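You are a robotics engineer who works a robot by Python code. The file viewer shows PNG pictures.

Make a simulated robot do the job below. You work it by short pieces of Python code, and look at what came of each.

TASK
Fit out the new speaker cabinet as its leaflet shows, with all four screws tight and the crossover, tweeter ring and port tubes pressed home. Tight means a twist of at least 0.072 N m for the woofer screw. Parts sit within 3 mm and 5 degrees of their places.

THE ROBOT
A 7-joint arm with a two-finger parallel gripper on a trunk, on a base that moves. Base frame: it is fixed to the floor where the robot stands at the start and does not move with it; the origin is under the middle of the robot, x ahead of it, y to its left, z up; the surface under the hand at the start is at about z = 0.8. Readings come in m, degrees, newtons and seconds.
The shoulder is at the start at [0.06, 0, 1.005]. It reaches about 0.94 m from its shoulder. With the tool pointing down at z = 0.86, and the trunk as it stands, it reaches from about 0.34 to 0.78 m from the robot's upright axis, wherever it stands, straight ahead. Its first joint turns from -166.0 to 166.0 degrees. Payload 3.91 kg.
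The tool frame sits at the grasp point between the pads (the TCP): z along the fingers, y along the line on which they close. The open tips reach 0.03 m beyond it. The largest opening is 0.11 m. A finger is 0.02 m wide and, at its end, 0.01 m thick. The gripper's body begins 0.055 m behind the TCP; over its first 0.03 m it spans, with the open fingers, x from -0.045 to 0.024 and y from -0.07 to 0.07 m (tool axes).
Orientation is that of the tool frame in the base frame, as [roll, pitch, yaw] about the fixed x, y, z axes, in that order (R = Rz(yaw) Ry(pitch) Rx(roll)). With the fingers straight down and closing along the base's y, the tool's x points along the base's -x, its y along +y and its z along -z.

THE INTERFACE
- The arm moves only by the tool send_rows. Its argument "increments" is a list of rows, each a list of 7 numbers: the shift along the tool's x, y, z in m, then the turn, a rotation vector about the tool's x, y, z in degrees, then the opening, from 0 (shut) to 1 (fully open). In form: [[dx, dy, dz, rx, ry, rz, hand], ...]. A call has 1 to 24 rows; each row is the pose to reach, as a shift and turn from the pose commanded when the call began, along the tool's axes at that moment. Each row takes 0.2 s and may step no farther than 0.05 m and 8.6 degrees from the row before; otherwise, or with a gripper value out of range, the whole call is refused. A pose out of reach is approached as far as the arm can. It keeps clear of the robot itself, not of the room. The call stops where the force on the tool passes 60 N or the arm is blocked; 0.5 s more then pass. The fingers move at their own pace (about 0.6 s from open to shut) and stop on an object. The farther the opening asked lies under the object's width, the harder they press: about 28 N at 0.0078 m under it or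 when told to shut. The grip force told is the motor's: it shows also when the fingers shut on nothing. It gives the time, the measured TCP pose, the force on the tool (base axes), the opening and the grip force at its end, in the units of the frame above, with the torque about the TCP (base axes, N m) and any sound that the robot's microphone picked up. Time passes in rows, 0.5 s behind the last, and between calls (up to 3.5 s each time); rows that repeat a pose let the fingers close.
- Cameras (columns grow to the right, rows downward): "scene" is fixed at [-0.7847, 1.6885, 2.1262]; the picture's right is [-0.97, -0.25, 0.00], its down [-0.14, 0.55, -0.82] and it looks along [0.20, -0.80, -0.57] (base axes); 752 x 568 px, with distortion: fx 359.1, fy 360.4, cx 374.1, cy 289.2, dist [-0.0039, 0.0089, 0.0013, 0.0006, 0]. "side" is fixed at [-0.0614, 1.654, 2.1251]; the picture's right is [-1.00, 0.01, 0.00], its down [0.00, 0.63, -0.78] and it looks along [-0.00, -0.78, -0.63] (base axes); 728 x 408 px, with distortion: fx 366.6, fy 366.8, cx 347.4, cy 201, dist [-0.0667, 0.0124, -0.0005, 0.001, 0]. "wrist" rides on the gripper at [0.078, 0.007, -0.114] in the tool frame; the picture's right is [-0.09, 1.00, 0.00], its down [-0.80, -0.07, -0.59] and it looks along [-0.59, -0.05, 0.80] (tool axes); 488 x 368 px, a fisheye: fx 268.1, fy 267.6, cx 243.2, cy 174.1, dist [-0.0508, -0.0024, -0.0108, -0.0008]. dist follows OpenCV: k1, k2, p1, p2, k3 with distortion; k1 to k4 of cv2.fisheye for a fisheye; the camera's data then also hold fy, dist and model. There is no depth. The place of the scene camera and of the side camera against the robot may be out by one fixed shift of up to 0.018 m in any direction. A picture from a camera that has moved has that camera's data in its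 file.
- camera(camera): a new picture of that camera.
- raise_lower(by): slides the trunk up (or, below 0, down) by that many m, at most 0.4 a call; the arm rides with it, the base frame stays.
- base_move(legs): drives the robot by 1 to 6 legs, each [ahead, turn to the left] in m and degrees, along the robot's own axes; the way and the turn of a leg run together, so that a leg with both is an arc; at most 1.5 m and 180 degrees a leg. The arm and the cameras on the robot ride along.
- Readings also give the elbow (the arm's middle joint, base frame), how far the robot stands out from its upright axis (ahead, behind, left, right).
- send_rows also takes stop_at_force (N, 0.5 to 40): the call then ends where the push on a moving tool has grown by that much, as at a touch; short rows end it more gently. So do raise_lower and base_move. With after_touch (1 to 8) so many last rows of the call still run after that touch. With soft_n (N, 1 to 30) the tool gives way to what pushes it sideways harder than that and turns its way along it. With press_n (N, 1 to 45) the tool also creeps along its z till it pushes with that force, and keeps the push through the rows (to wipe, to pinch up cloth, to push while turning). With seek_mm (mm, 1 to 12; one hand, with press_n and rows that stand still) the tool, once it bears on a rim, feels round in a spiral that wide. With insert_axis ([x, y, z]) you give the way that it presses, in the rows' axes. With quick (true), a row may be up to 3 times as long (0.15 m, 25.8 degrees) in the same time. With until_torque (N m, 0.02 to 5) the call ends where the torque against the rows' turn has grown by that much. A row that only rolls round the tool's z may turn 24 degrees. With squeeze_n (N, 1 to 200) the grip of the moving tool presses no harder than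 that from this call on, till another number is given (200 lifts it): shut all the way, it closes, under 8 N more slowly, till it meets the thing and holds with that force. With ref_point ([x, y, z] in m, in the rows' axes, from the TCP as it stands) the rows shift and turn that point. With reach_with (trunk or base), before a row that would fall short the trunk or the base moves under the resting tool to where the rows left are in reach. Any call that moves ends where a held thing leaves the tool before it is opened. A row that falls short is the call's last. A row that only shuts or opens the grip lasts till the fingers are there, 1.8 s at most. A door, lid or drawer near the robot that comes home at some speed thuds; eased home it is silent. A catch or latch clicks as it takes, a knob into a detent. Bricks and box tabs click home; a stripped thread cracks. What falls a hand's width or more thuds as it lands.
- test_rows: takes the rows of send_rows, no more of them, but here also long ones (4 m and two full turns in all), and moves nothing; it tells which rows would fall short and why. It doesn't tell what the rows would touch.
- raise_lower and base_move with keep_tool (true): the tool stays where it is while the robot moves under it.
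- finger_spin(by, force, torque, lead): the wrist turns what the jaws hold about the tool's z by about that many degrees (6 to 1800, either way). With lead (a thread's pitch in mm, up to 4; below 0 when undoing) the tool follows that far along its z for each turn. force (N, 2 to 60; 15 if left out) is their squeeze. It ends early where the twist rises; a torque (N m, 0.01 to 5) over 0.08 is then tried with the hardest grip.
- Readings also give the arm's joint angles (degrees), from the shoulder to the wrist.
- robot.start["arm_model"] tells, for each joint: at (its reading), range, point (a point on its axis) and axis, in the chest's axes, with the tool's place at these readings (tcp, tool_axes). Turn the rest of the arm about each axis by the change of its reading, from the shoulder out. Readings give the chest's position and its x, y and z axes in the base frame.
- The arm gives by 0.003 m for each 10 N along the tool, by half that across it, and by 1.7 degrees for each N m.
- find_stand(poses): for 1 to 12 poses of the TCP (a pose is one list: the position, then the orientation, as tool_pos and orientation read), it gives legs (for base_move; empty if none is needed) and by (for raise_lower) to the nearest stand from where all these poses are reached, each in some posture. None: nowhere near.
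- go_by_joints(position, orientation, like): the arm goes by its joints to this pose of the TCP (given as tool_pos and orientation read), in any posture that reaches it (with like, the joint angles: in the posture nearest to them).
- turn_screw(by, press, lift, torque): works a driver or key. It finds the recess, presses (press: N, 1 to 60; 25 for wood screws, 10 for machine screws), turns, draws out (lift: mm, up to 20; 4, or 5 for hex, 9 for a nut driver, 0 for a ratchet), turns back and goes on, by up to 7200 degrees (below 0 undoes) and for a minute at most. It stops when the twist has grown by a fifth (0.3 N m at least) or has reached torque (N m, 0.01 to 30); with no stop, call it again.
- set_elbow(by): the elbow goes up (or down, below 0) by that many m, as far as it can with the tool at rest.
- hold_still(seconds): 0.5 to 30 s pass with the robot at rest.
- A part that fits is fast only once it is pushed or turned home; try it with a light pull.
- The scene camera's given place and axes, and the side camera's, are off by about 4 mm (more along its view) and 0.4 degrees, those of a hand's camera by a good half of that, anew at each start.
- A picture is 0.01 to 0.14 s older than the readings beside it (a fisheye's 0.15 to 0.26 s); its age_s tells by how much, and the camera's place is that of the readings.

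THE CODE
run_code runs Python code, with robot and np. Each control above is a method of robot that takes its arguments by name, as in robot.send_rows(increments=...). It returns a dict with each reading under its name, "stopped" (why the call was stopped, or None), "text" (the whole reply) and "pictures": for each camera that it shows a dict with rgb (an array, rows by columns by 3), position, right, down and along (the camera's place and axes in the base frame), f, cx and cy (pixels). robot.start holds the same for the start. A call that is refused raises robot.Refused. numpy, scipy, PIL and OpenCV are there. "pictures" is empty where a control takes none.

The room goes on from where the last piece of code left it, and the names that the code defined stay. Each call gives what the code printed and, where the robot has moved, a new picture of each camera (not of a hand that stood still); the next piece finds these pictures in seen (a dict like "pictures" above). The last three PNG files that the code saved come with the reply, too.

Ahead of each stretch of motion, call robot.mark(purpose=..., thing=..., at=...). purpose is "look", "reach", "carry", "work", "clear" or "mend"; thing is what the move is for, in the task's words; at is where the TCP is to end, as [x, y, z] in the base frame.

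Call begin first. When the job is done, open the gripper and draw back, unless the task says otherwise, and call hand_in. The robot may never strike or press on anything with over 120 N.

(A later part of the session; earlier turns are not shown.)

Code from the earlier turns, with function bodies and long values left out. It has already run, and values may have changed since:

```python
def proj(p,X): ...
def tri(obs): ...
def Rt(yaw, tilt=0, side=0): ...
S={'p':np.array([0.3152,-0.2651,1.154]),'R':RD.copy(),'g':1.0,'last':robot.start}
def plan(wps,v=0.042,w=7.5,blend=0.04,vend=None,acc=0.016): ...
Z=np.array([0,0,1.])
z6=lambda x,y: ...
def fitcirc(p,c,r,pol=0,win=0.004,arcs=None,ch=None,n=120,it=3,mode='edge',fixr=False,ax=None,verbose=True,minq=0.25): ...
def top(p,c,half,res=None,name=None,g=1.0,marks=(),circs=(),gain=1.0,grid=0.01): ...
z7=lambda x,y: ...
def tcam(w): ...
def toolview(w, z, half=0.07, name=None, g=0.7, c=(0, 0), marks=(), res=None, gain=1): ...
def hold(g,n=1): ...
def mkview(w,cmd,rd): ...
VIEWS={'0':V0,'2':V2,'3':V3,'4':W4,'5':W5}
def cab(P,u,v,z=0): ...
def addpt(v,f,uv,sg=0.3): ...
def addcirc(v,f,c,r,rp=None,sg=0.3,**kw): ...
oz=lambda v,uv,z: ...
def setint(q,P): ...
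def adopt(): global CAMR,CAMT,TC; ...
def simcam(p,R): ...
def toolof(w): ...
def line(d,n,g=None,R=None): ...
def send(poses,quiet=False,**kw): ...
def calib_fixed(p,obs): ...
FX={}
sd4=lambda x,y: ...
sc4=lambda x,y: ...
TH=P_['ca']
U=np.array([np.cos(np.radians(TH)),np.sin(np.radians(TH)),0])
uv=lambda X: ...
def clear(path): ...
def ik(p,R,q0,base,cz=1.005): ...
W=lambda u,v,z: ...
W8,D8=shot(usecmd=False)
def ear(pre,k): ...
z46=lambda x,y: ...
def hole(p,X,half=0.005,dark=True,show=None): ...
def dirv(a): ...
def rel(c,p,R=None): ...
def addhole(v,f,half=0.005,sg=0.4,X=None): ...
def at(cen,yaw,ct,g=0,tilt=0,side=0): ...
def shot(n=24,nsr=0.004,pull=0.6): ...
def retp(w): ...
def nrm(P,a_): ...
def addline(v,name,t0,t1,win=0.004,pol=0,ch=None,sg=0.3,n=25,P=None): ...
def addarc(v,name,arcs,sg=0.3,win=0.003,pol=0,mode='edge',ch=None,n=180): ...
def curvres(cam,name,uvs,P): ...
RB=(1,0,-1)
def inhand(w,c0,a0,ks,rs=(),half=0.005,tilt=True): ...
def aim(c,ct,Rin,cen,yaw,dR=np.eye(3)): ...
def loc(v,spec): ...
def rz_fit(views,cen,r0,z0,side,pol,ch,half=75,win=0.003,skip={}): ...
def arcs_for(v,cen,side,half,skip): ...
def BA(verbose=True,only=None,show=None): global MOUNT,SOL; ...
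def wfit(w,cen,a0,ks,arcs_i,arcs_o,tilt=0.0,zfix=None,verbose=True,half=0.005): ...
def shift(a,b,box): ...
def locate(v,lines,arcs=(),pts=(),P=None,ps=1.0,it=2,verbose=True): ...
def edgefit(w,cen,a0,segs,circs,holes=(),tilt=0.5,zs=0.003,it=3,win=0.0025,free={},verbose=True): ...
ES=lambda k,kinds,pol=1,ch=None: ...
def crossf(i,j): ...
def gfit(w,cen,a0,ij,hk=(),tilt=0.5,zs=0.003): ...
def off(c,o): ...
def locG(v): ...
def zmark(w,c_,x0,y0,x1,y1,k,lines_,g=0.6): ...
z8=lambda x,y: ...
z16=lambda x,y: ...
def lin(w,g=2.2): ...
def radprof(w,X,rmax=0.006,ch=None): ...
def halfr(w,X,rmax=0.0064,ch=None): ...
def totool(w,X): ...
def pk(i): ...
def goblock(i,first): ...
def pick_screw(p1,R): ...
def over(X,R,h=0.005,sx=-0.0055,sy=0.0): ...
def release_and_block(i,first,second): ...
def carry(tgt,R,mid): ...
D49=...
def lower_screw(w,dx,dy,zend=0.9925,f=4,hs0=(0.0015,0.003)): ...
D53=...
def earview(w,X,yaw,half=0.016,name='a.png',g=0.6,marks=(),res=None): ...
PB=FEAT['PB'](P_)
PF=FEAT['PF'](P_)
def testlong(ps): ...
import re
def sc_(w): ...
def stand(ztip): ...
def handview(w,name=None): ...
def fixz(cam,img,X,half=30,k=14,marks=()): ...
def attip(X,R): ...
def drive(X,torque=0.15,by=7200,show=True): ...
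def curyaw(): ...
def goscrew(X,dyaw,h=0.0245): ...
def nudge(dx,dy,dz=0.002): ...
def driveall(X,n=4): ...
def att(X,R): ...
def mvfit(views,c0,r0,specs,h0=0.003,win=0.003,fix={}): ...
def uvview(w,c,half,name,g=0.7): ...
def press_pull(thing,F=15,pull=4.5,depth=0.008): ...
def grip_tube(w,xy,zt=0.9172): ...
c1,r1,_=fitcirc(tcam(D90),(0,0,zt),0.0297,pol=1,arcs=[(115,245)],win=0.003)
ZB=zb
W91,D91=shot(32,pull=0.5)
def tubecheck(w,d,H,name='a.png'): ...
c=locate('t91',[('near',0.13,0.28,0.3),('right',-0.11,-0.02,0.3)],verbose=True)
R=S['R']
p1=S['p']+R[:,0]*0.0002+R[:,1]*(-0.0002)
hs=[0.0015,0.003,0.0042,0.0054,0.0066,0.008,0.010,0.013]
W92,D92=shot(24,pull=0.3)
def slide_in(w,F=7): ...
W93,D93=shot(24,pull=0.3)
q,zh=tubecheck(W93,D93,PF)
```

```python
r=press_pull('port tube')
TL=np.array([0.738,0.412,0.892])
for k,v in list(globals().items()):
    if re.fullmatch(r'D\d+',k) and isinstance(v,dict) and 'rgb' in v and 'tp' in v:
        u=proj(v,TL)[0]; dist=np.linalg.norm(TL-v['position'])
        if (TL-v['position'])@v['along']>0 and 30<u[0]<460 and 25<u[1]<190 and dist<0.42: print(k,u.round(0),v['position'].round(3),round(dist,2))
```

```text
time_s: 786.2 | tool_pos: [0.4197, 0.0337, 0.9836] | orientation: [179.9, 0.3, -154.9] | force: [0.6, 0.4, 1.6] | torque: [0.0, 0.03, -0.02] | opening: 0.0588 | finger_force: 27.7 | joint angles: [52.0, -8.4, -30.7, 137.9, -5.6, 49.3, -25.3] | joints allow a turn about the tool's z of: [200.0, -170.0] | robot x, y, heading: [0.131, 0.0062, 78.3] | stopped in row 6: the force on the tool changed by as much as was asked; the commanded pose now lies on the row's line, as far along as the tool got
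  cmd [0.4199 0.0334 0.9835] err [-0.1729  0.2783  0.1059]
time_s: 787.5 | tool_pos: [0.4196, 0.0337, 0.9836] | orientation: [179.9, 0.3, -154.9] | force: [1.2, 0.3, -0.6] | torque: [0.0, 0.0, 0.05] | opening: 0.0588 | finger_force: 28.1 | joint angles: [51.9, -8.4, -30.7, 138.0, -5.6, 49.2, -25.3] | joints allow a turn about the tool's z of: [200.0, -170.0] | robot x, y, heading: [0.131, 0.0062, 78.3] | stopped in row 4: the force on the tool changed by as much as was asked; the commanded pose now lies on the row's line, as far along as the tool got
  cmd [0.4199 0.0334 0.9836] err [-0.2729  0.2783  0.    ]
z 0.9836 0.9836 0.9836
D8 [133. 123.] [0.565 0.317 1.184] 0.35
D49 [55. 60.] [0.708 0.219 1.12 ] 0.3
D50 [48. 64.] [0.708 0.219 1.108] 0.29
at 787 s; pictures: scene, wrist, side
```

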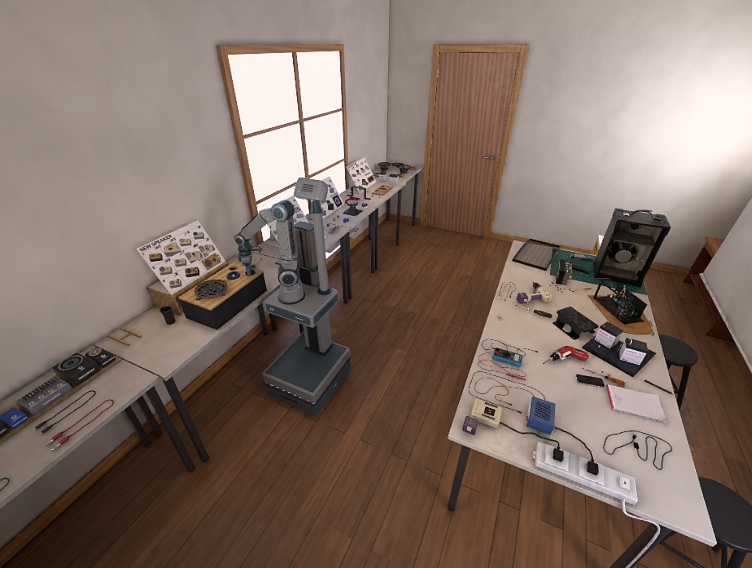

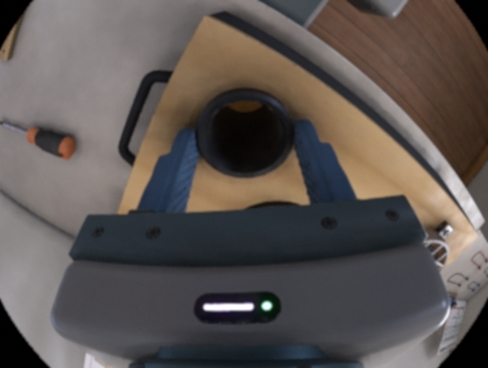

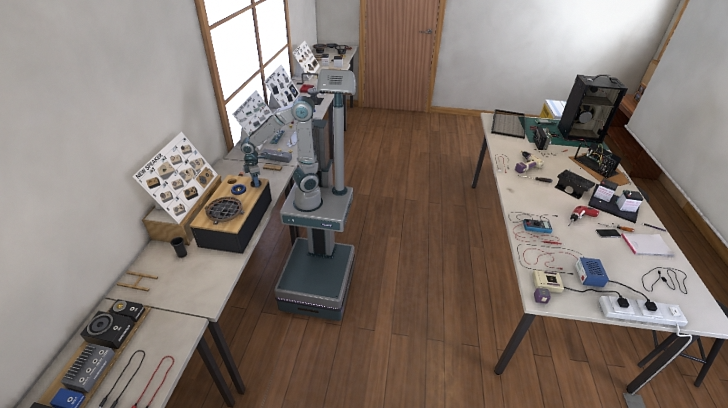

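```python
uvview(sc_(D8),(0.738,0.412,0.892),0.12,'a.png',g=0.6)
uvview(D49,(0.738,0.412,0.892),0.12,'b.png',g=0.6)
uvview(D53,(0.72,0.36,0.94),0.12,'c.png',g=0.6)
print(uv(TL))
for nm,a,b in (('leaf bottom-left',(179.6,223.5),(171.5,295.5)),('leaf top-left',(133.3,176.3),(135,250)),('stand top front-left',(183,224.5),(176,297))):
    X,e=tri([(FX['side'],a),(FX['scene'],b)]); print(nm,X.round(3),uv(X).round(3),e)
```

```text
[0.6484 0.5422]
leaf bottom-left [0.731 0.351 0.944] [0.652 0.481] [[-0.0, 0.3], [0.1, -0.3]]
leaf top-left [0.864 0.342 1.214] [0.785 0.497] [[0.0, 0.7], [0.1, -0.6]]
stand top front-left [0.73  0.328 0.917] [0.656 0.458] [[-0.0, 0.2], [0.1, -0.2]]
at 787 s; pictures: a.png, b.png, c.png
```

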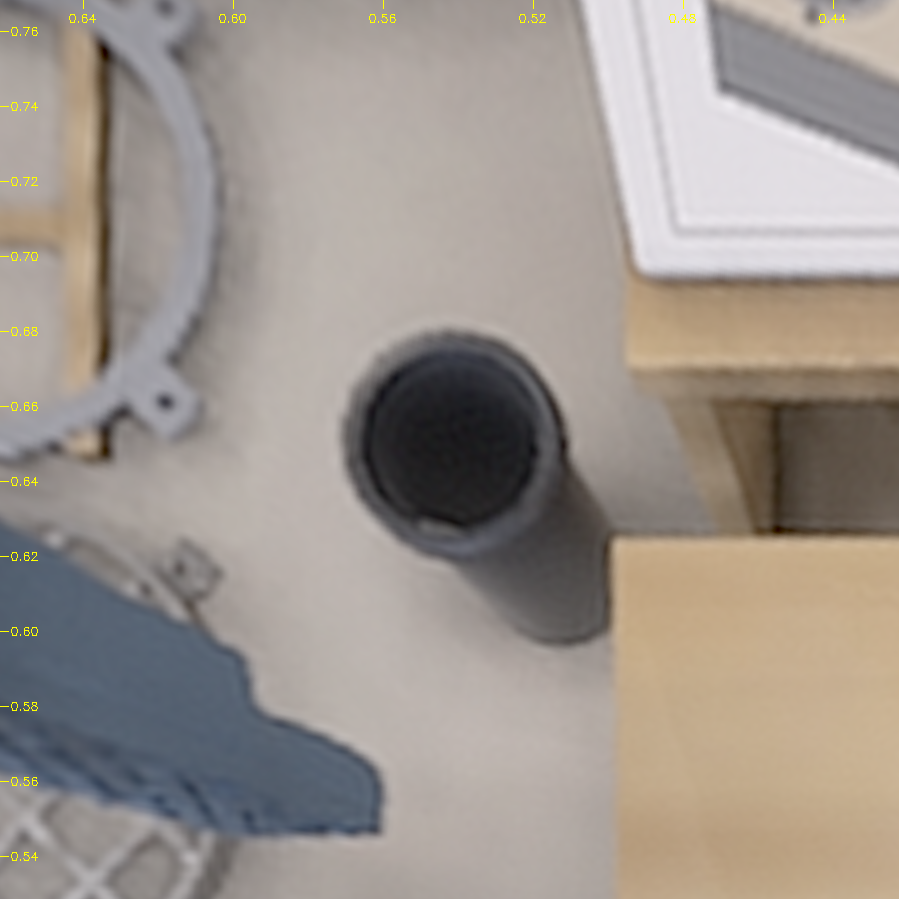

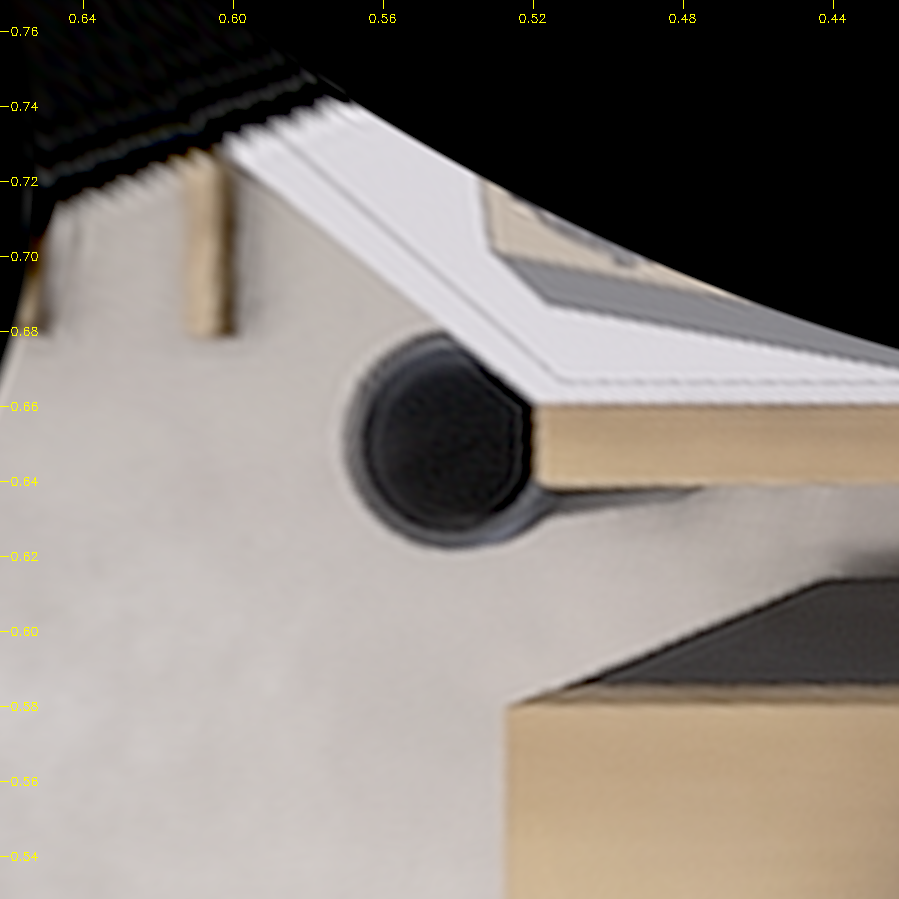

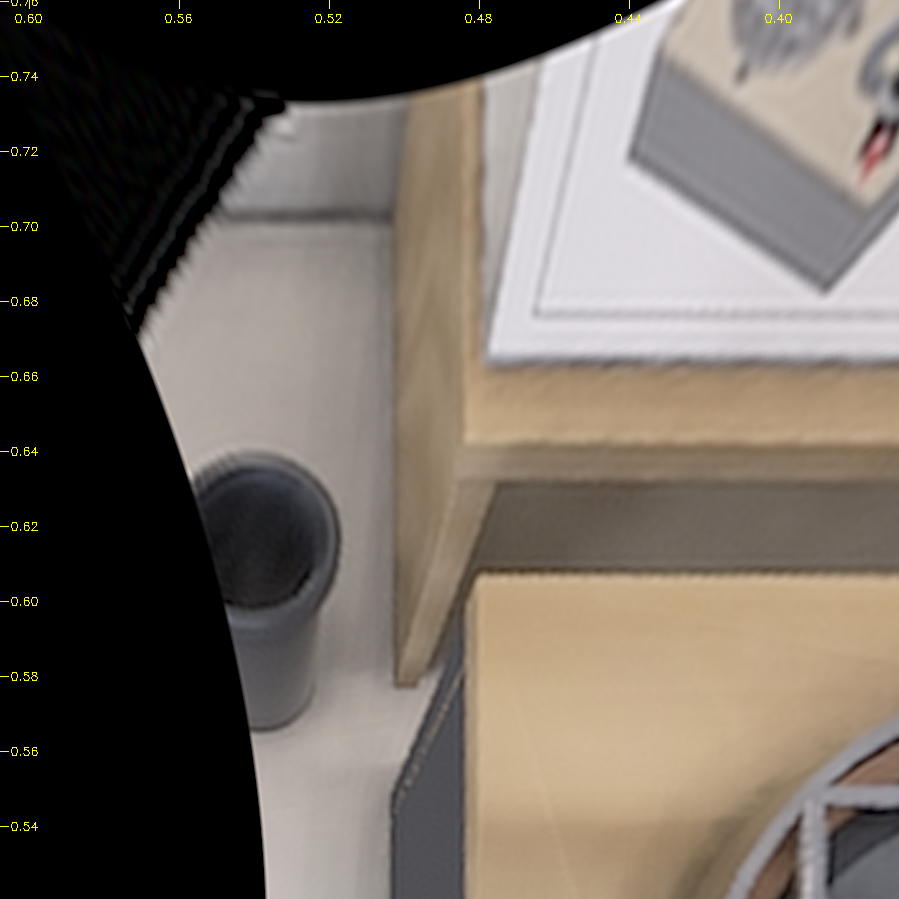

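```python
p0,R0=S['p'].copy(),S['R'].copy()
pre=[(p0,R0,0.60),(p0+Z*0.004,R0,0.63),(p0+Z*0.016,R0,0.66),(p0+Z*0.034,R0,0.68)]
robot.mark(purpose='clear',thing='port tube',at=(p0+Z*0.034).tolist())
r=send(pre,quiet=True)
W94,D94=shot(16,pull=0.5)
top(D94,PF+Z*0.007,0.05,name='b.png',g=0.6,circs=[(PF,0.0295)])
TL=W(0.651,0.541,0.892); RL=Rt(TH+87)
ph=TL+Z*0.055
ps=plan([(W(0.43,0.17,1.05),Rt(32),0.7),(W(0.57,0.47,1.05),Rt(TH+80),0.72),(W(0.645,0.541,1.01),RL,0.72),(ph+Z*0.02,RL,0.72),(ph,RL,0.72)]); ps+=[ps[-1]]*2
ext=[(TL+Z*0.025,RL,0),(TL+Z*0.21,RL,0),(W(0.56,0.35,1.115),RL,0),(PB+Z*0.13,RL,0),(PB+Z*0.03,RL,0)]
assert testlong(ps+ext)
robot.mark(purpose='reach',thing='port tube',at=(TL+Z*0.025).tolist())
r=send(ps); print(r['elbow'])
W95,D95=shot(24,pull=0.7)
c1,r1,_=fitcirc(D95,TL,0.0295,pol=1,arcs=[(TH+87-70,TH+87+70)],win=0.005)
c1,r1,_=fitcirc(D95,c1,0.0295,pol=1,arcs=[(TH+87-70,TH+87+70)],win=0.002,fixr=True)
top(D95,TL,0.05,name='a.png',circs=[(c1,0.0295),(c1-Z*0.007,0.0295),(np.r_[c1[:2],0.801],0.0238)],marks=[np.r_[W95['tp'][:2],TL[2]]],g=0.5);
```

```text
pose [0.4192 0.034  1.0176] [-179.94    0.27 -154.97] meas-cmd [-0.7198  0.6146 -0.0376] [ 0.01 -0.18  0.01]
23 rows would fall short: row 20 (row 20: the arm is stretched; short by 0.046 m and 0.0 degrees; another posture of the arm reaches the last pose; with reach_with the robot looks for a place from which the rows are in reach)
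Traceback (most recent call last):
  File "code161", line 12, in <module>
    assert testlong(ps+ext)
           ~~~~~~~~^^^^^^^^
AssertionError
at 789 s; pictures: scene, wrist, side, b.png
```

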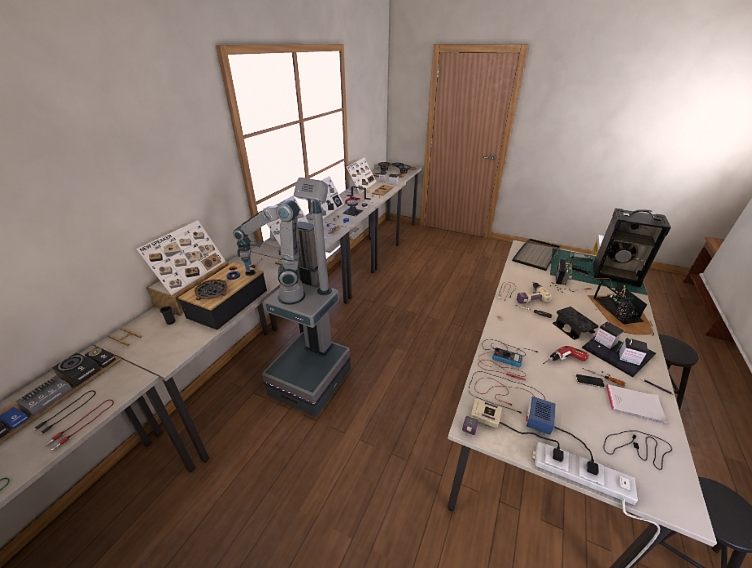

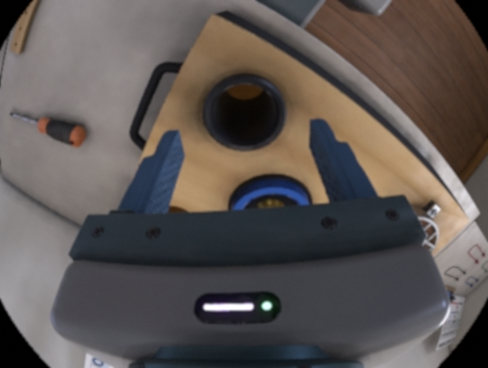

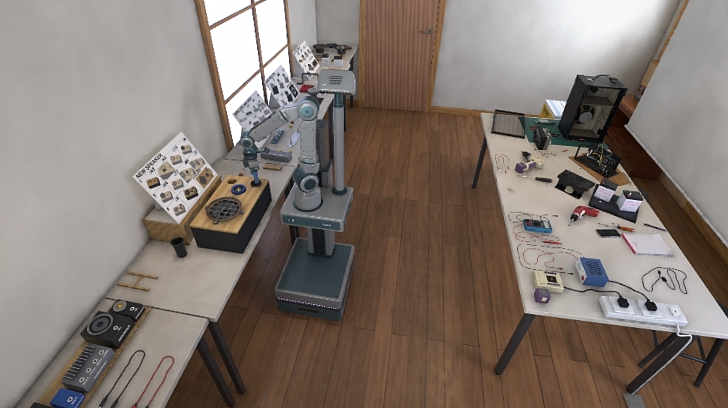

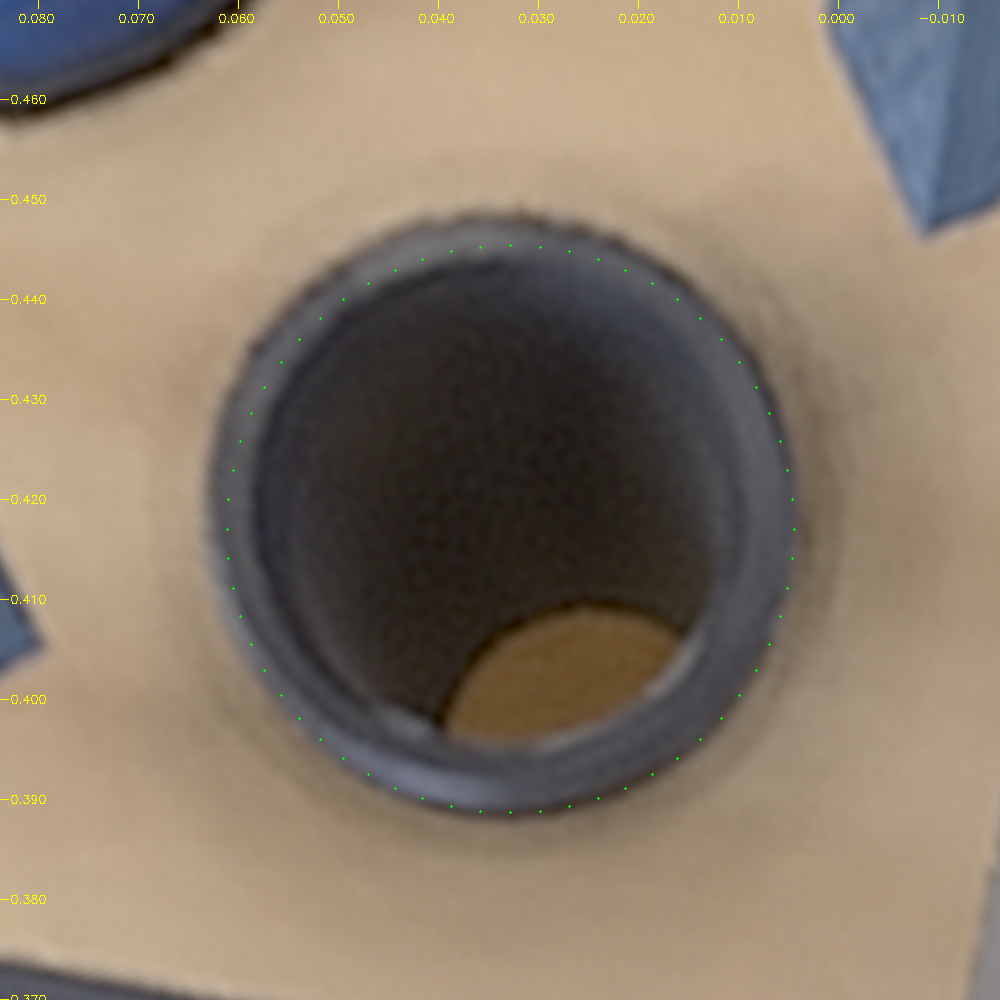

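```python
ps=plan([(W(0.42,0.17,1.05),Rt(32),0.7),(W(0.52,0.50,1.045),Rt(TH+80),0.72),(W(0.61,0.543,0.99),RL,0.72),(ph+Z*0.015-U*0.003,RL,0.72),(ph,RL,0.72)],blend=0.03); ps+=[ps[-1]]*2
ext=[(TL+Z*0.025,RL,0),(TL+Z*0.06,RL,0),(W(0.58,0.55,1.03),RL,0),(W(0.52,0.545,1.105),RL,0),(PB+Z*0.16,RL,0),(PB+Z*0.03,RL,0)]
assert testlong(ps+ext)
robot.mark(purpose='reach',thing='port tube',at=(TL+Z*0.025).tolist())
r=send(ps); print(r['elbow'])
W95,D95=shot(24,pull=0.7)
c1,r1,_=fitcirc(D95,TL,0.0295,pol=1,arcs=[(TH+87-70,TH+87+70)],win=0.005)
c1,r1,_=fitcirc(D95,c1,0.0295,pol=1,arcs=[(TH+87-70,TH+87+70)],win=0.002,fixr=True)
top(D95,TL,0.05,name='a.png',circs=[(c1,0.0295),(c1-Z*0.007,0.0295),(np.r_[c1[:2],0.801],0.0238)],marks=[np.r_[W95['tp'][:2],TL[2]]],g=0.5);
```

```text
24 rows every row is in reach
time_s: 793.0 | tool_pos: [0.7411, 0.4087, 0.9452] | orientation: [-180.0, -0.1, -104.0] | force: [-0.2, 0.7, 0.8] | mean force: [0.41, -0.3, -0.05] | torque: [0.0, 0.02, 0.04] | opening: 0.0777 | finger_force: 0.0 | joint angles: [45.6, 57.5, -8.5, 43.7, 7.2, 79.3, -49.1] | joints allow a turn about the tool's z of: [230.0, -130.0] | robot x, y, heading: [0.131, 0.0062, 78.3]
  cmd [0.7403 0.4103 0.947 ] err [ 0.7528 -1.6267 -1.8   ]
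[0.4305, 0.2476, 1.1824]
pose [0.7409 0.4086 0.9451] [ 180.     -0.07 -104.06] meas-cmd [ 0.5218 -1.7094 -1.8819] [-0.07  0.02 -0.33]
circ [0.7399 0.4112 0.892 ] r 0.0298 n 46 mad 0.14
circ [0.74   0.4116 0.892 ] r 0.0295 n 46 mad 0.10
at 793 s; pictures: scene, wrist, side, a.png
```

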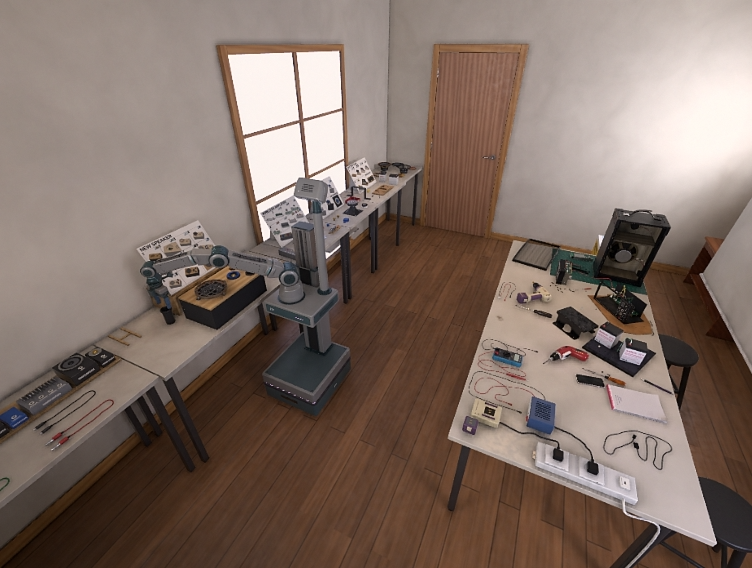

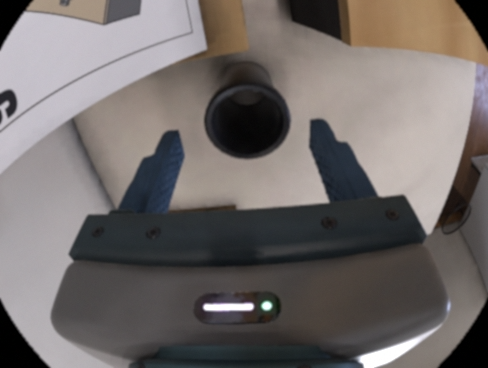

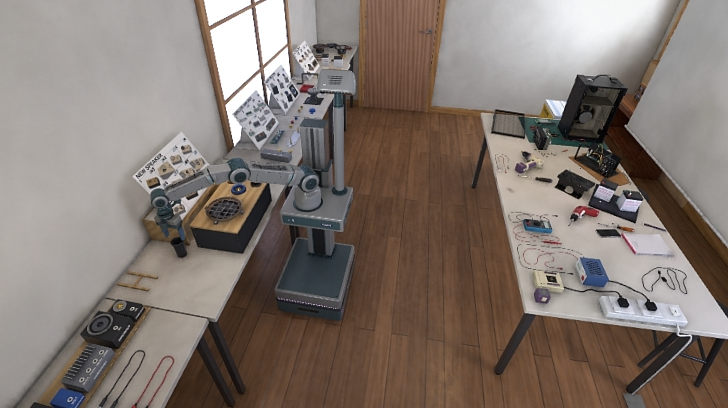

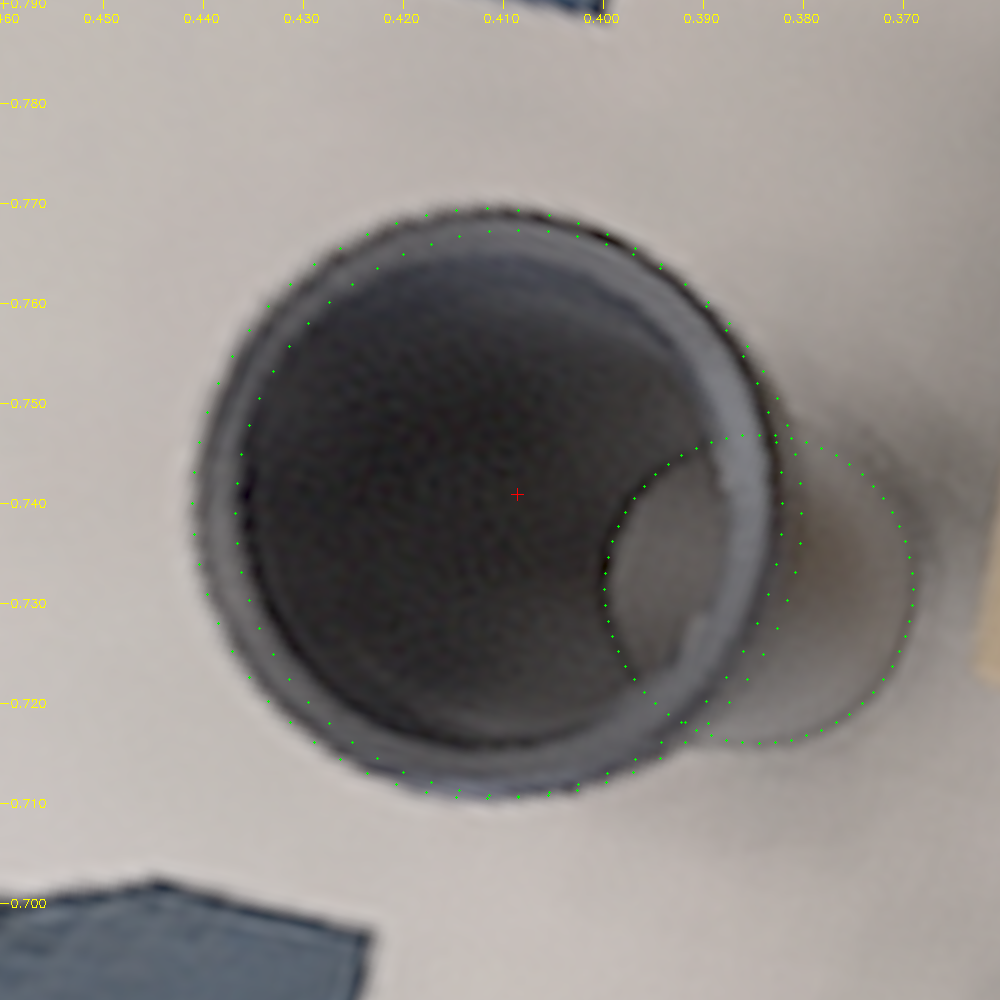

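```python
W96,D96=grip_tube(W95,(0.7400,0.4114))
zt=W96['tp'][2]-0.892; ZB=W96['tp'][2]-0.801; print(zt,ZB)
toolview(D96,zt,0.055,'a.png',c=(0.005,0),marks=[(0,0,zt)],g=0.5)
c1,r1,_=fitcirc(tcam(D96),(0,0,zt),0.0297,pol=1,arcs=[(115,245)],win=0.003)
```

```text
pose [0.7392 0.4119 0.9188] [ 179.98   -0.2  -103.53] meas-cmd [-0.6076 -0.0367  1.0093] [-0.16  0.06  0.32]
left [ 0.7641 -0.4762 -1.5739]
time_s: 795.1 | tool_pos: [0.7399, 0.4131, 0.9183] | orientation: [179.9, -0.2, -103.5] | force: [-1.1, -0.7, 0.2] | mean force: [0.14, 0.17, 0.02] | torque: [-0.01, -0.01, -0.03] | opening: 0.0591 | finger_force: 27.7 | joint angles: [45.3, 58.6, -8.3, 46.0, 7.2, 75.9, -49.4] | joints allow a turn about the tool's z of: [240.0, -130.0] | robot x, y, heading: [0.131, 0.0062, 78.3]
  cmd [0.7398 0.4119 0.9165] err [0.0565 1.1872 1.7945]
pose [0.7397 0.412  0.9183] [ 179.98   -0.2  -103.53] meas-cmd [-0.1087  0.0471  1.808 ] [-0.17  0.06  0.32]
0.026313441126411763 0.11731344112641173
circ [ 0.0004 -0.0001  0.0263] r 0.0300 n 43 mad 0.09
at 795 s; pictures: scene, wrist, side, a.png
```

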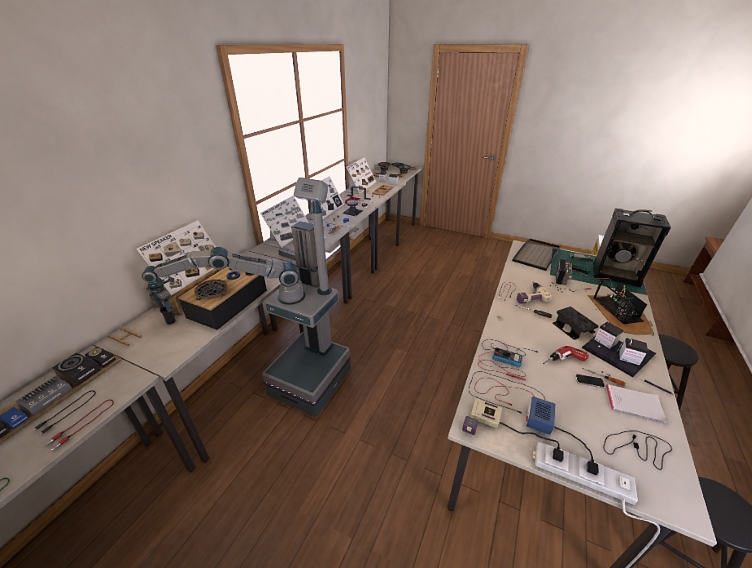

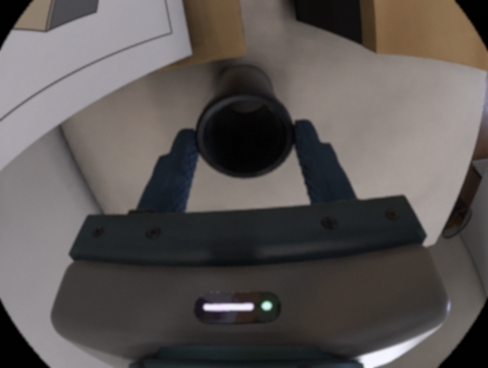

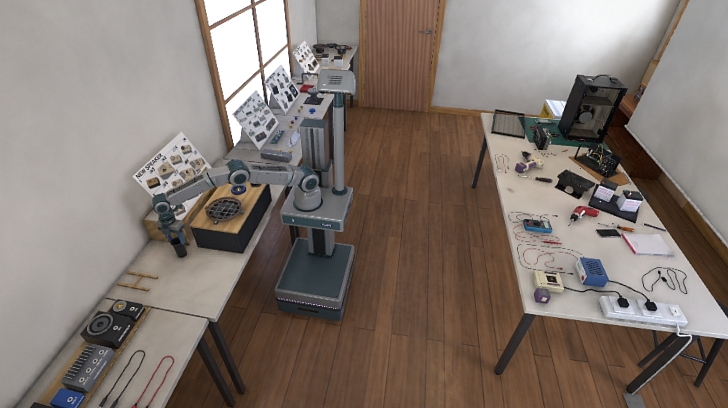

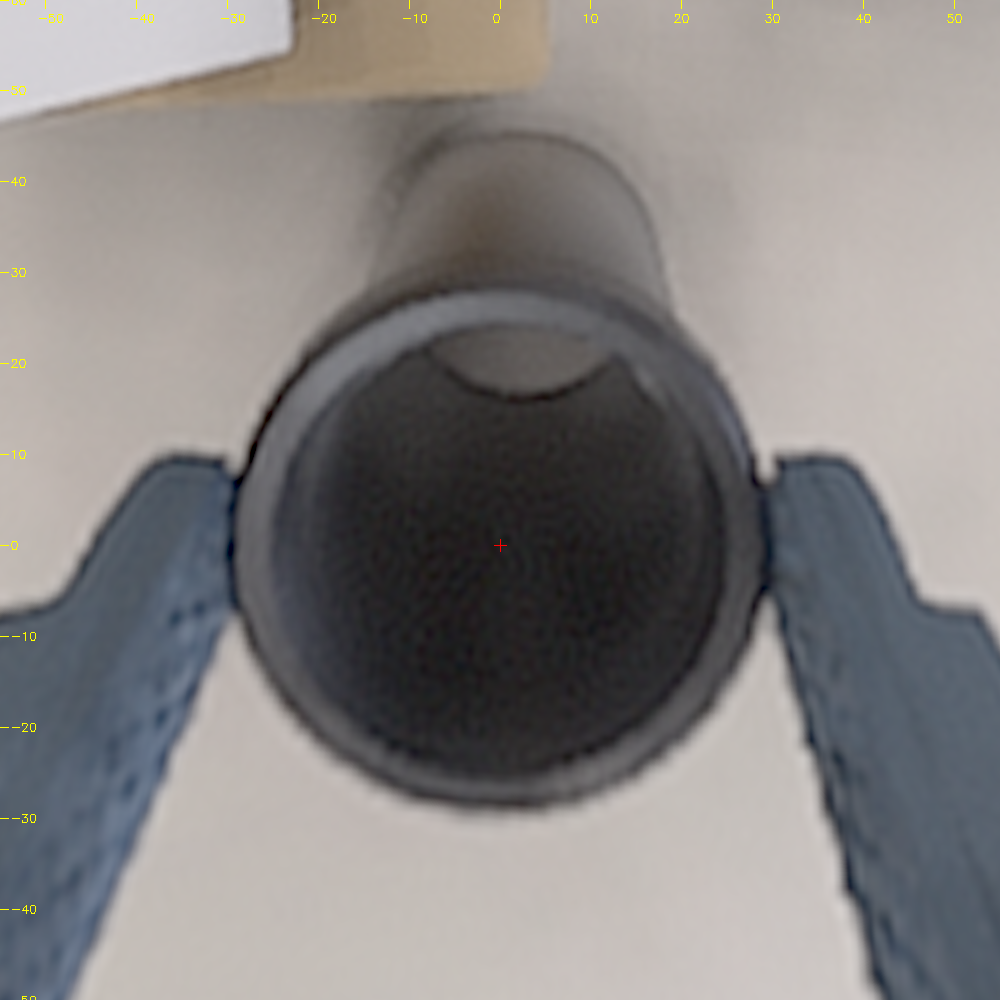

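```python
p0,R0=S['p'].copy(),S['R'].copy()
tgt=PB+Z*(ZB+0.005)
ps=plan([(p0+Z*0.04,R0),(W(0.585,0.55,1.02),RL),(W(0.52,0.55,1.11),RL),(W(0.52,0.40,1.125),RL),(tgt+np.array([0,0.02,0.03]),RL),(tgt,RL)],acc=0.012,v=0.038,blend=0.03); ps+=[ps[-1]]*2
for p,R,g in ps: print(np.r_[uv(p),p[2]-ZB].round(3),end=' ')
assert testlong(ps)
robot.mark(purpose='carry',thing='port tube',at=(PB+Z*0.033).tolist())
r=send(ps)
W97,D97=shot(32,pull=0.5)
q,zh=tubecheck(W97,D97,PB)
ci,ri,_=fitcirc(q,(0,0,ZB),0.0225,pol=-1,arcs=[(145,215)],win=0.003,fixr=True)
cb,rb_,_=fitcirc(q,(0,0,ZB),0.0238,pol=1,arcs=[(-70,70)],win=0.003,ch=RB,fixr=True)
```

```text
[0.65  0.542 0.815] [0.644 0.543 0.839] [0.624 0.546 0.866] [0.598 0.548 0.891] [0.574 0.55  0.919] [0.552 0.55  0.949] [0.531 0.548 0.977] [0.521 0.529 0.993] [0.52  0.494 0.998] [0.52  0.458 1.002] [0.52  0.421 1.005] [0.521 0.385 1.006] [0.524 0.348 1.004] [0.527 0.312 1.001] [0.53  0.275 0.998] [0.533 0.239 0.995] [0.536 0.202 0.992] [0.539 0.165 0.989] [0.542 0.135 0.98 ] [0.544 0.118 0.967] [0.546 0.111 0.956] [0.546 0.111 0.956] [0.546 0.111 0.956] 23 rows every row is in reach
time_s: 799.8 | tool_pos: [0.5574, 0.0076, 1.0723] | orientation: [179.9, -0.2, -103.5] | force: [-0.3, -0.6, -0.5] | mean force: [-0.47, -0.35, -1.05] | torque: [0.02, 0.03, 0.0] | opening: 0.0591 | finger_force: 27.6 | joint angles: [63.4, 7.7, -25.3, 106.0, 3.4, 67.1, -87.8] | joints allow a turn about the tool's z of: [320.0, -80.0] | robot x, y, heading: [0.131, 0.0062, 78.3]
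  cmd [0.5568 0.0078 1.0735] err [ 0.6386 -0.1642 -1.1656]
pose [0.5577 0.0068 1.0718] [ 179.96   -0.25 -103.55] meas-cmd [ 0.9384 -0.9324 -1.7081] [-0.23  0.1   0.18]
hole kin [ -1.2033   1.0413 120.6021]
circ [-0.0005 -0.0001  0.0263] r 0.0295 n 42 mad 0.10
circ [-0.0001  0.0001  0.1173] r 0.0225 n 23 mad 0.09
circ [ 0.0015 -0.0005  0.1173] r 0.0238 n 47 mad 0.38
at 800 s; pictures: scene, wrist, side, a.png
```

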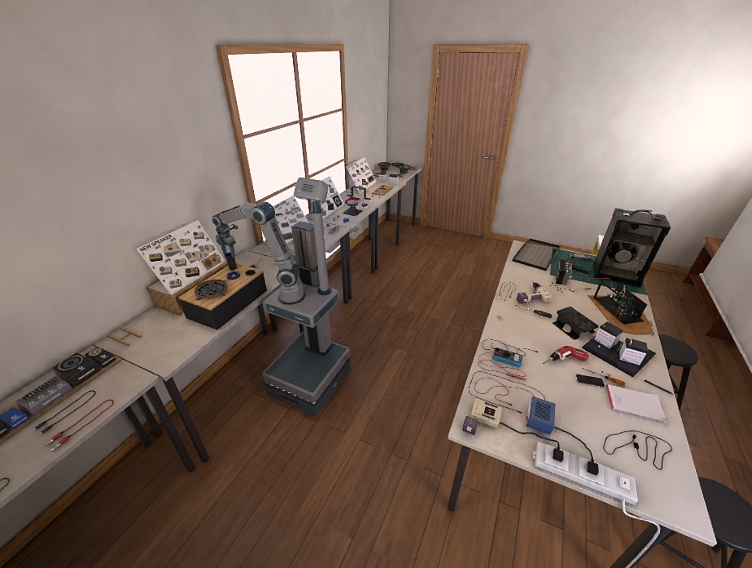

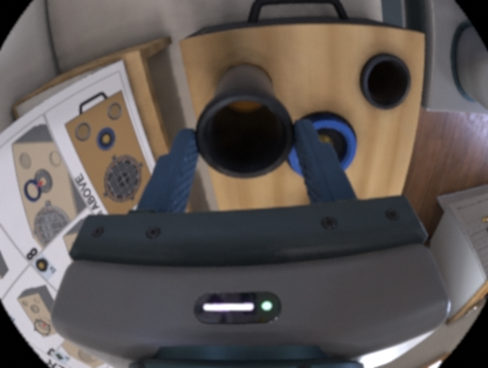

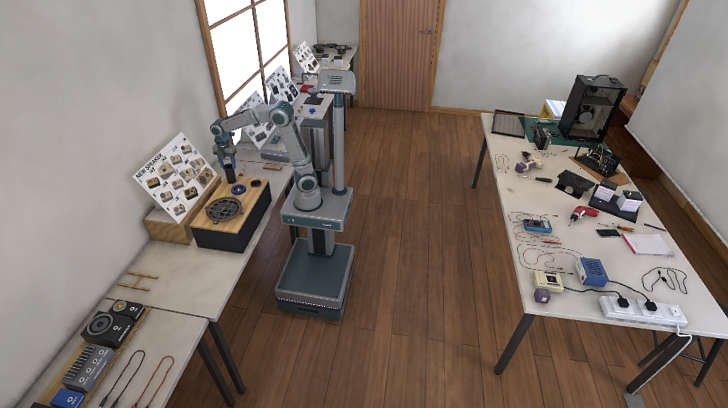

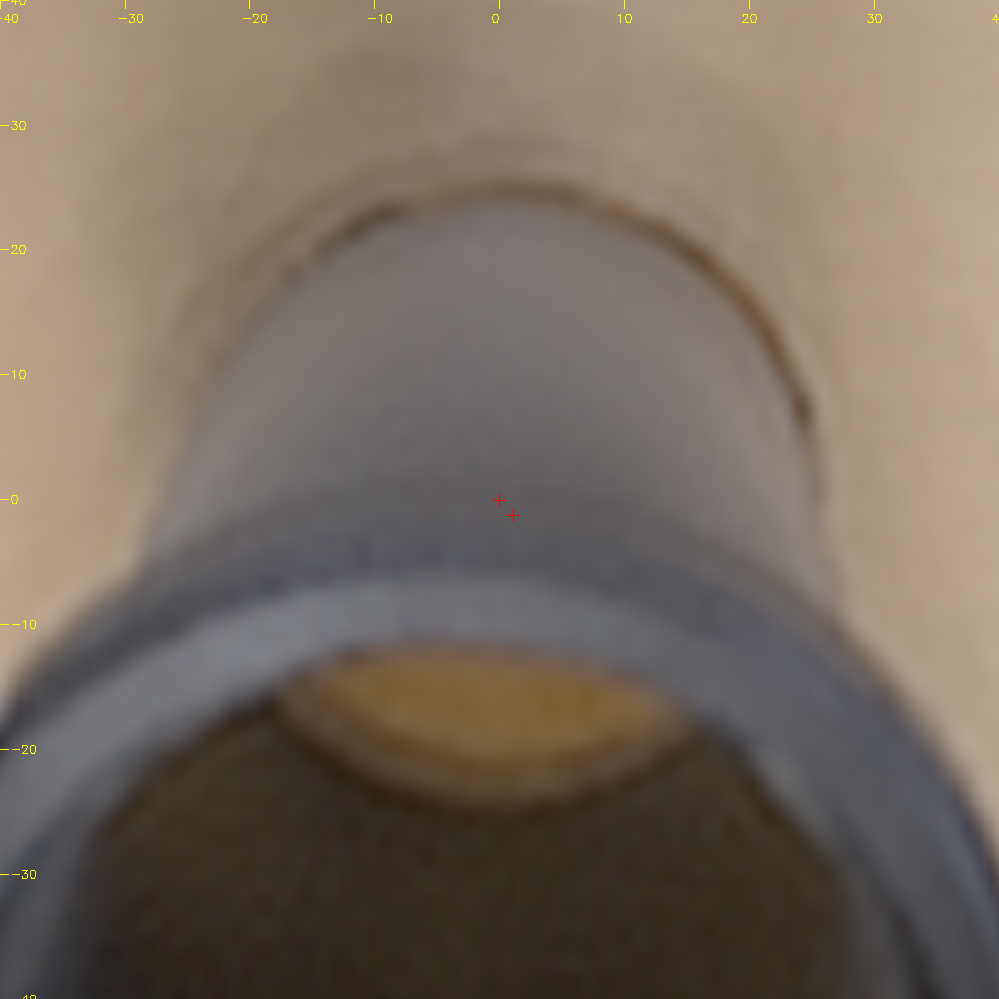

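```python
R=S['R']; p1=S['p']+R[:,0]*0.0002+R[:,1]*(0.0009)
hs=[0.0005,0.0016,0.0028,0.004,0.0052,0.0066,0.009,0.012]
r=send([(p1-Z*h,R,0) for h in hs],stop_at_force=3)
W98,D98=shot(24,pull=0.3)
if not r['stopped']:
    r=slide_in(W98)
    W98,D98=shot(24,pull=0.3)
q,zh=tubecheck(W98,D98,PB)
```

```text
time_s: 801.8 | tool_pos: [0.5569, 0.0076, 1.0594] | orientation: [-180.0, -0.1, -103.5] | force: [0.6, 0.3, -0.3] | torque: [0.02, -0.02, 0.01] | opening: 0.0591 | finger_force: 28.1 | joint angles: [63.4, 8.0, -25.3, 107.6, 3.6, 65.2, -88.1] | joints allow a turn about the tool's z of: [320.0, -80.0] | robot x, y, heading: [0.131, 0.0062, 78.3]
  cmd [0.5563 0.0073 1.0606] err [ 0.5911  0.2834 -1.2119]
pose [0.5566 0.0067 1.0596] [-179.99   -0.15 -103.53] meas-cmd [ 0.2858 -0.5909 -0.9967] [-0.09  0.01  0.15]
22
time_s: 806.9 | tool_pos: [0.5571, 0.0086, 0.982] | orientation: [179.8, 0.1, -103.6] | force: [0.8, -0.7, -1.5] | torque: [-0.01, -0.07, 0.01] | opening: 0.0588 | finger_force: 27.5 | joint angles: [64.7, 13.4, -24.9, 115.0, 7.3, 53.1, -91.3] | joints allow a turn about the tool's z of: [320.0, -90.0] | robot x, y, heading: [0.131, 0.0062, 78.3] | heard: snap | stopped in row 22: the force on the tool changed by as much as was asked; the commanded pose now lies on the row's line, as far along as the tool got
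  cmd [0.5564 0.0071 0.982 ] err [0.7054 1.4606 0.    ]
pose [0.5566 0.0073 0.9821] [ 179.87    0.17 -103.59] meas-cmd [0.2479 0.1799 0.1058] [0.26 0.06 0.07]
hole kin [-0.3694 -0.0802 30.9547]
circ [-0.0005 -0.0002  0.0263] r 0.0295 n 43 mad 0.15
at 807 s; pictures: scene, wrist, side, a.png
```

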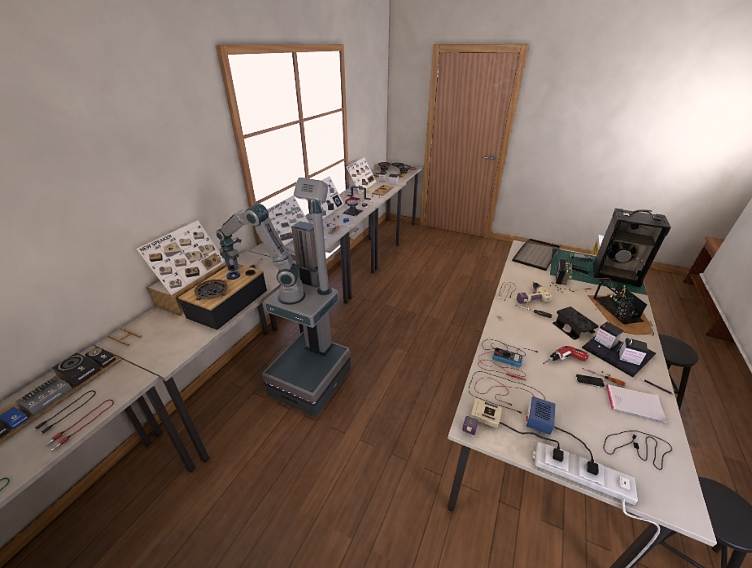

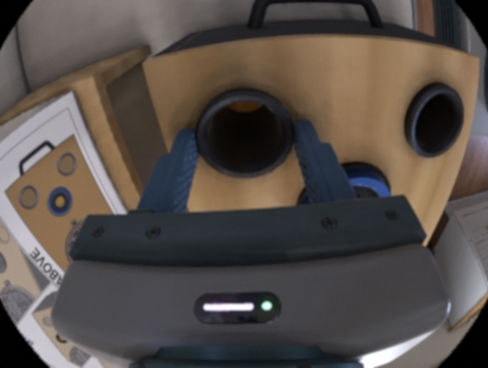

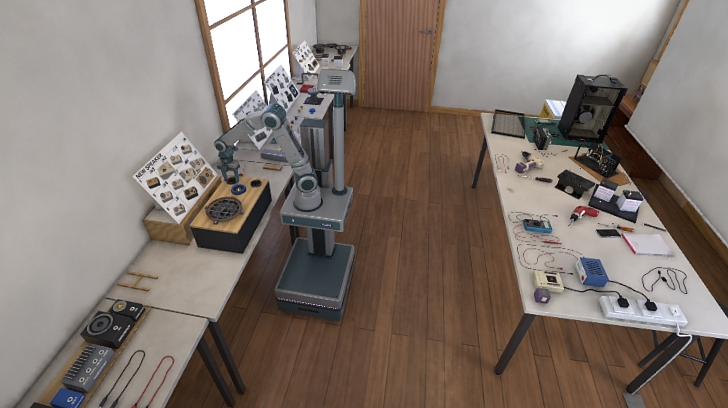

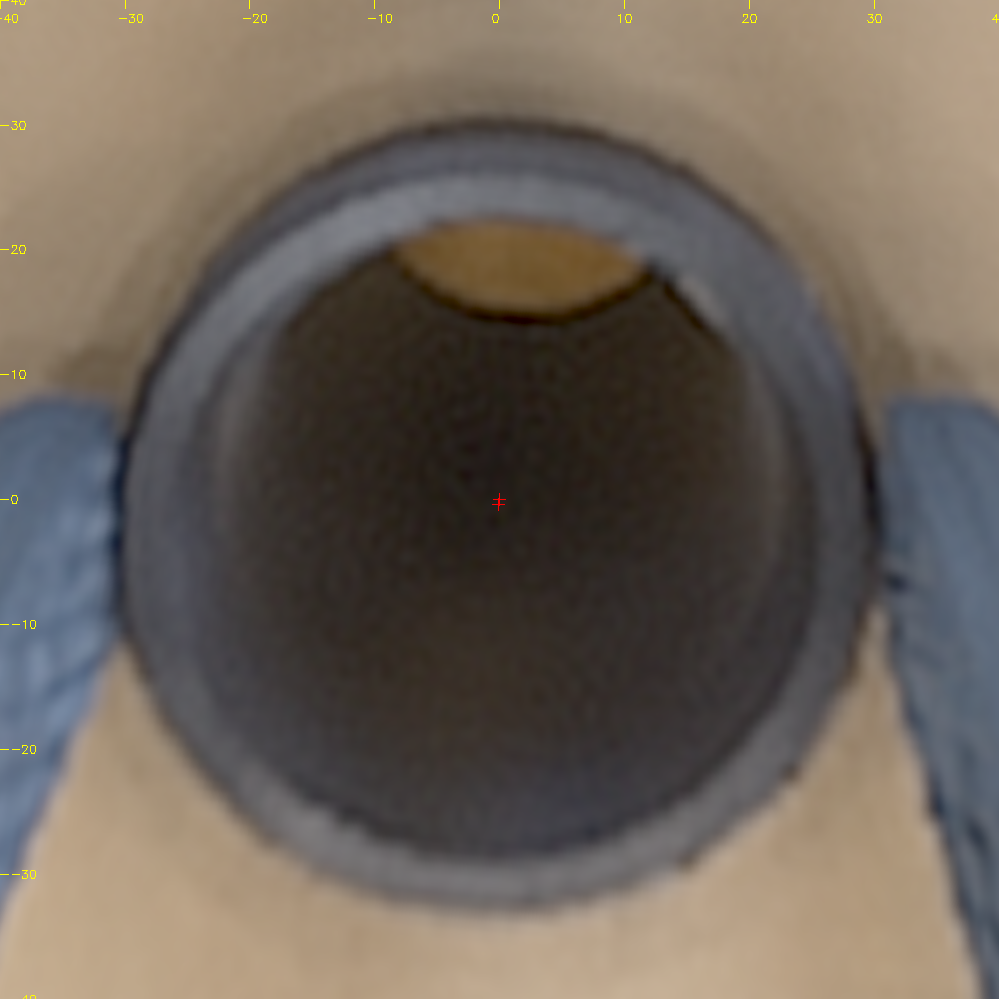

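```python
r=press_pull('port tube')
print(r['text'])
```

```text
time_s: 809.0 | tool_pos: [0.5571, 0.0086, 0.982] | orientation: [179.9, 0.1, -103.5] | force: [0.7, 0.2, -0.5] | torque: [-0.02, -0.13, -0.01] | opening: 0.0588 | finger_force: 27.8 | joint angles: [64.6, 13.4, -24.9, 115.0, 7.3, 53.0, -91.3] | joints allow a turn about the tool's z of: [320.0, -90.0] | robot x, y, heading: [0.131, 0.0062, 78.3] | stopped in row 8: the force on the tool changed by as much as was asked; the commanded pose now lies on the row's line, as far along as the tool got
  cmd [0.5565 0.0072 0.982 ] err [0.631  1.4067 0.    ]
time_s: 810.4 | tool_pos: [0.5572, 0.0086, 0.982] | orientation: [179.9, 0.1, -103.6] | force: [-1.7, 0.9, -0.1] | torque: [-0.04, -0.12, -0.01] | opening: 0.0588 | finger_force: 27.6 | joint angles: [64.7, 13.5, -24.9, 115.0, 7.3, 53.0, -91.3] | joints allow a turn about the tool's z of: [320.0, -90.0] | robot x, y, heading: [0.131, 0.0062, 78.3] | stopped in row 4: the force on the tool changed by as much as was asked; the commanded pose now lies on the row's line, as far along as the tool got
  cmd [0.5565 0.0072 0.982 ] err [0.731  1.4067 0.    ]
z 0.982 0.982 0.982
time_s: 810.4
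tool_pos: [0.5572, 0.0086, 0.982]
orientation: [179.9, 0.1, -103.6]
force: [-1.7, 0.9, -0.1]
torque: [-0.04, -0.12, -0.01]
opening: 0.0588
finger_force: 27.6
joint angles: [64.7, 13.5, -24.9, 115.0, 7.3, 53.0, -91.3]
elbow: [0.2641, 0.0805, 1.3676]
joints allow a turn about the tool's z of: [320.0, -90.0]
trunk travel left (down, up): [-0.452, 0.158]
robot x, y, heading: [0.131, 0.0062, 78.3]
stands out: [0.254, 0.256, 0.258, 0.476]
chest position: [0.1293, 0.0084, 1.0073]
chest axes: [[0.1994, 0.9799, 0.0], [-0.9799, 0.1994, 0.0], [0.0, 0.0, 1.0]]
stopped in row 4: the force on the tool changed by as much as was asked; the commanded pose now lies on the row's line, as far along as the tool got
at 810 s; pictures: scene, wrist, side
```

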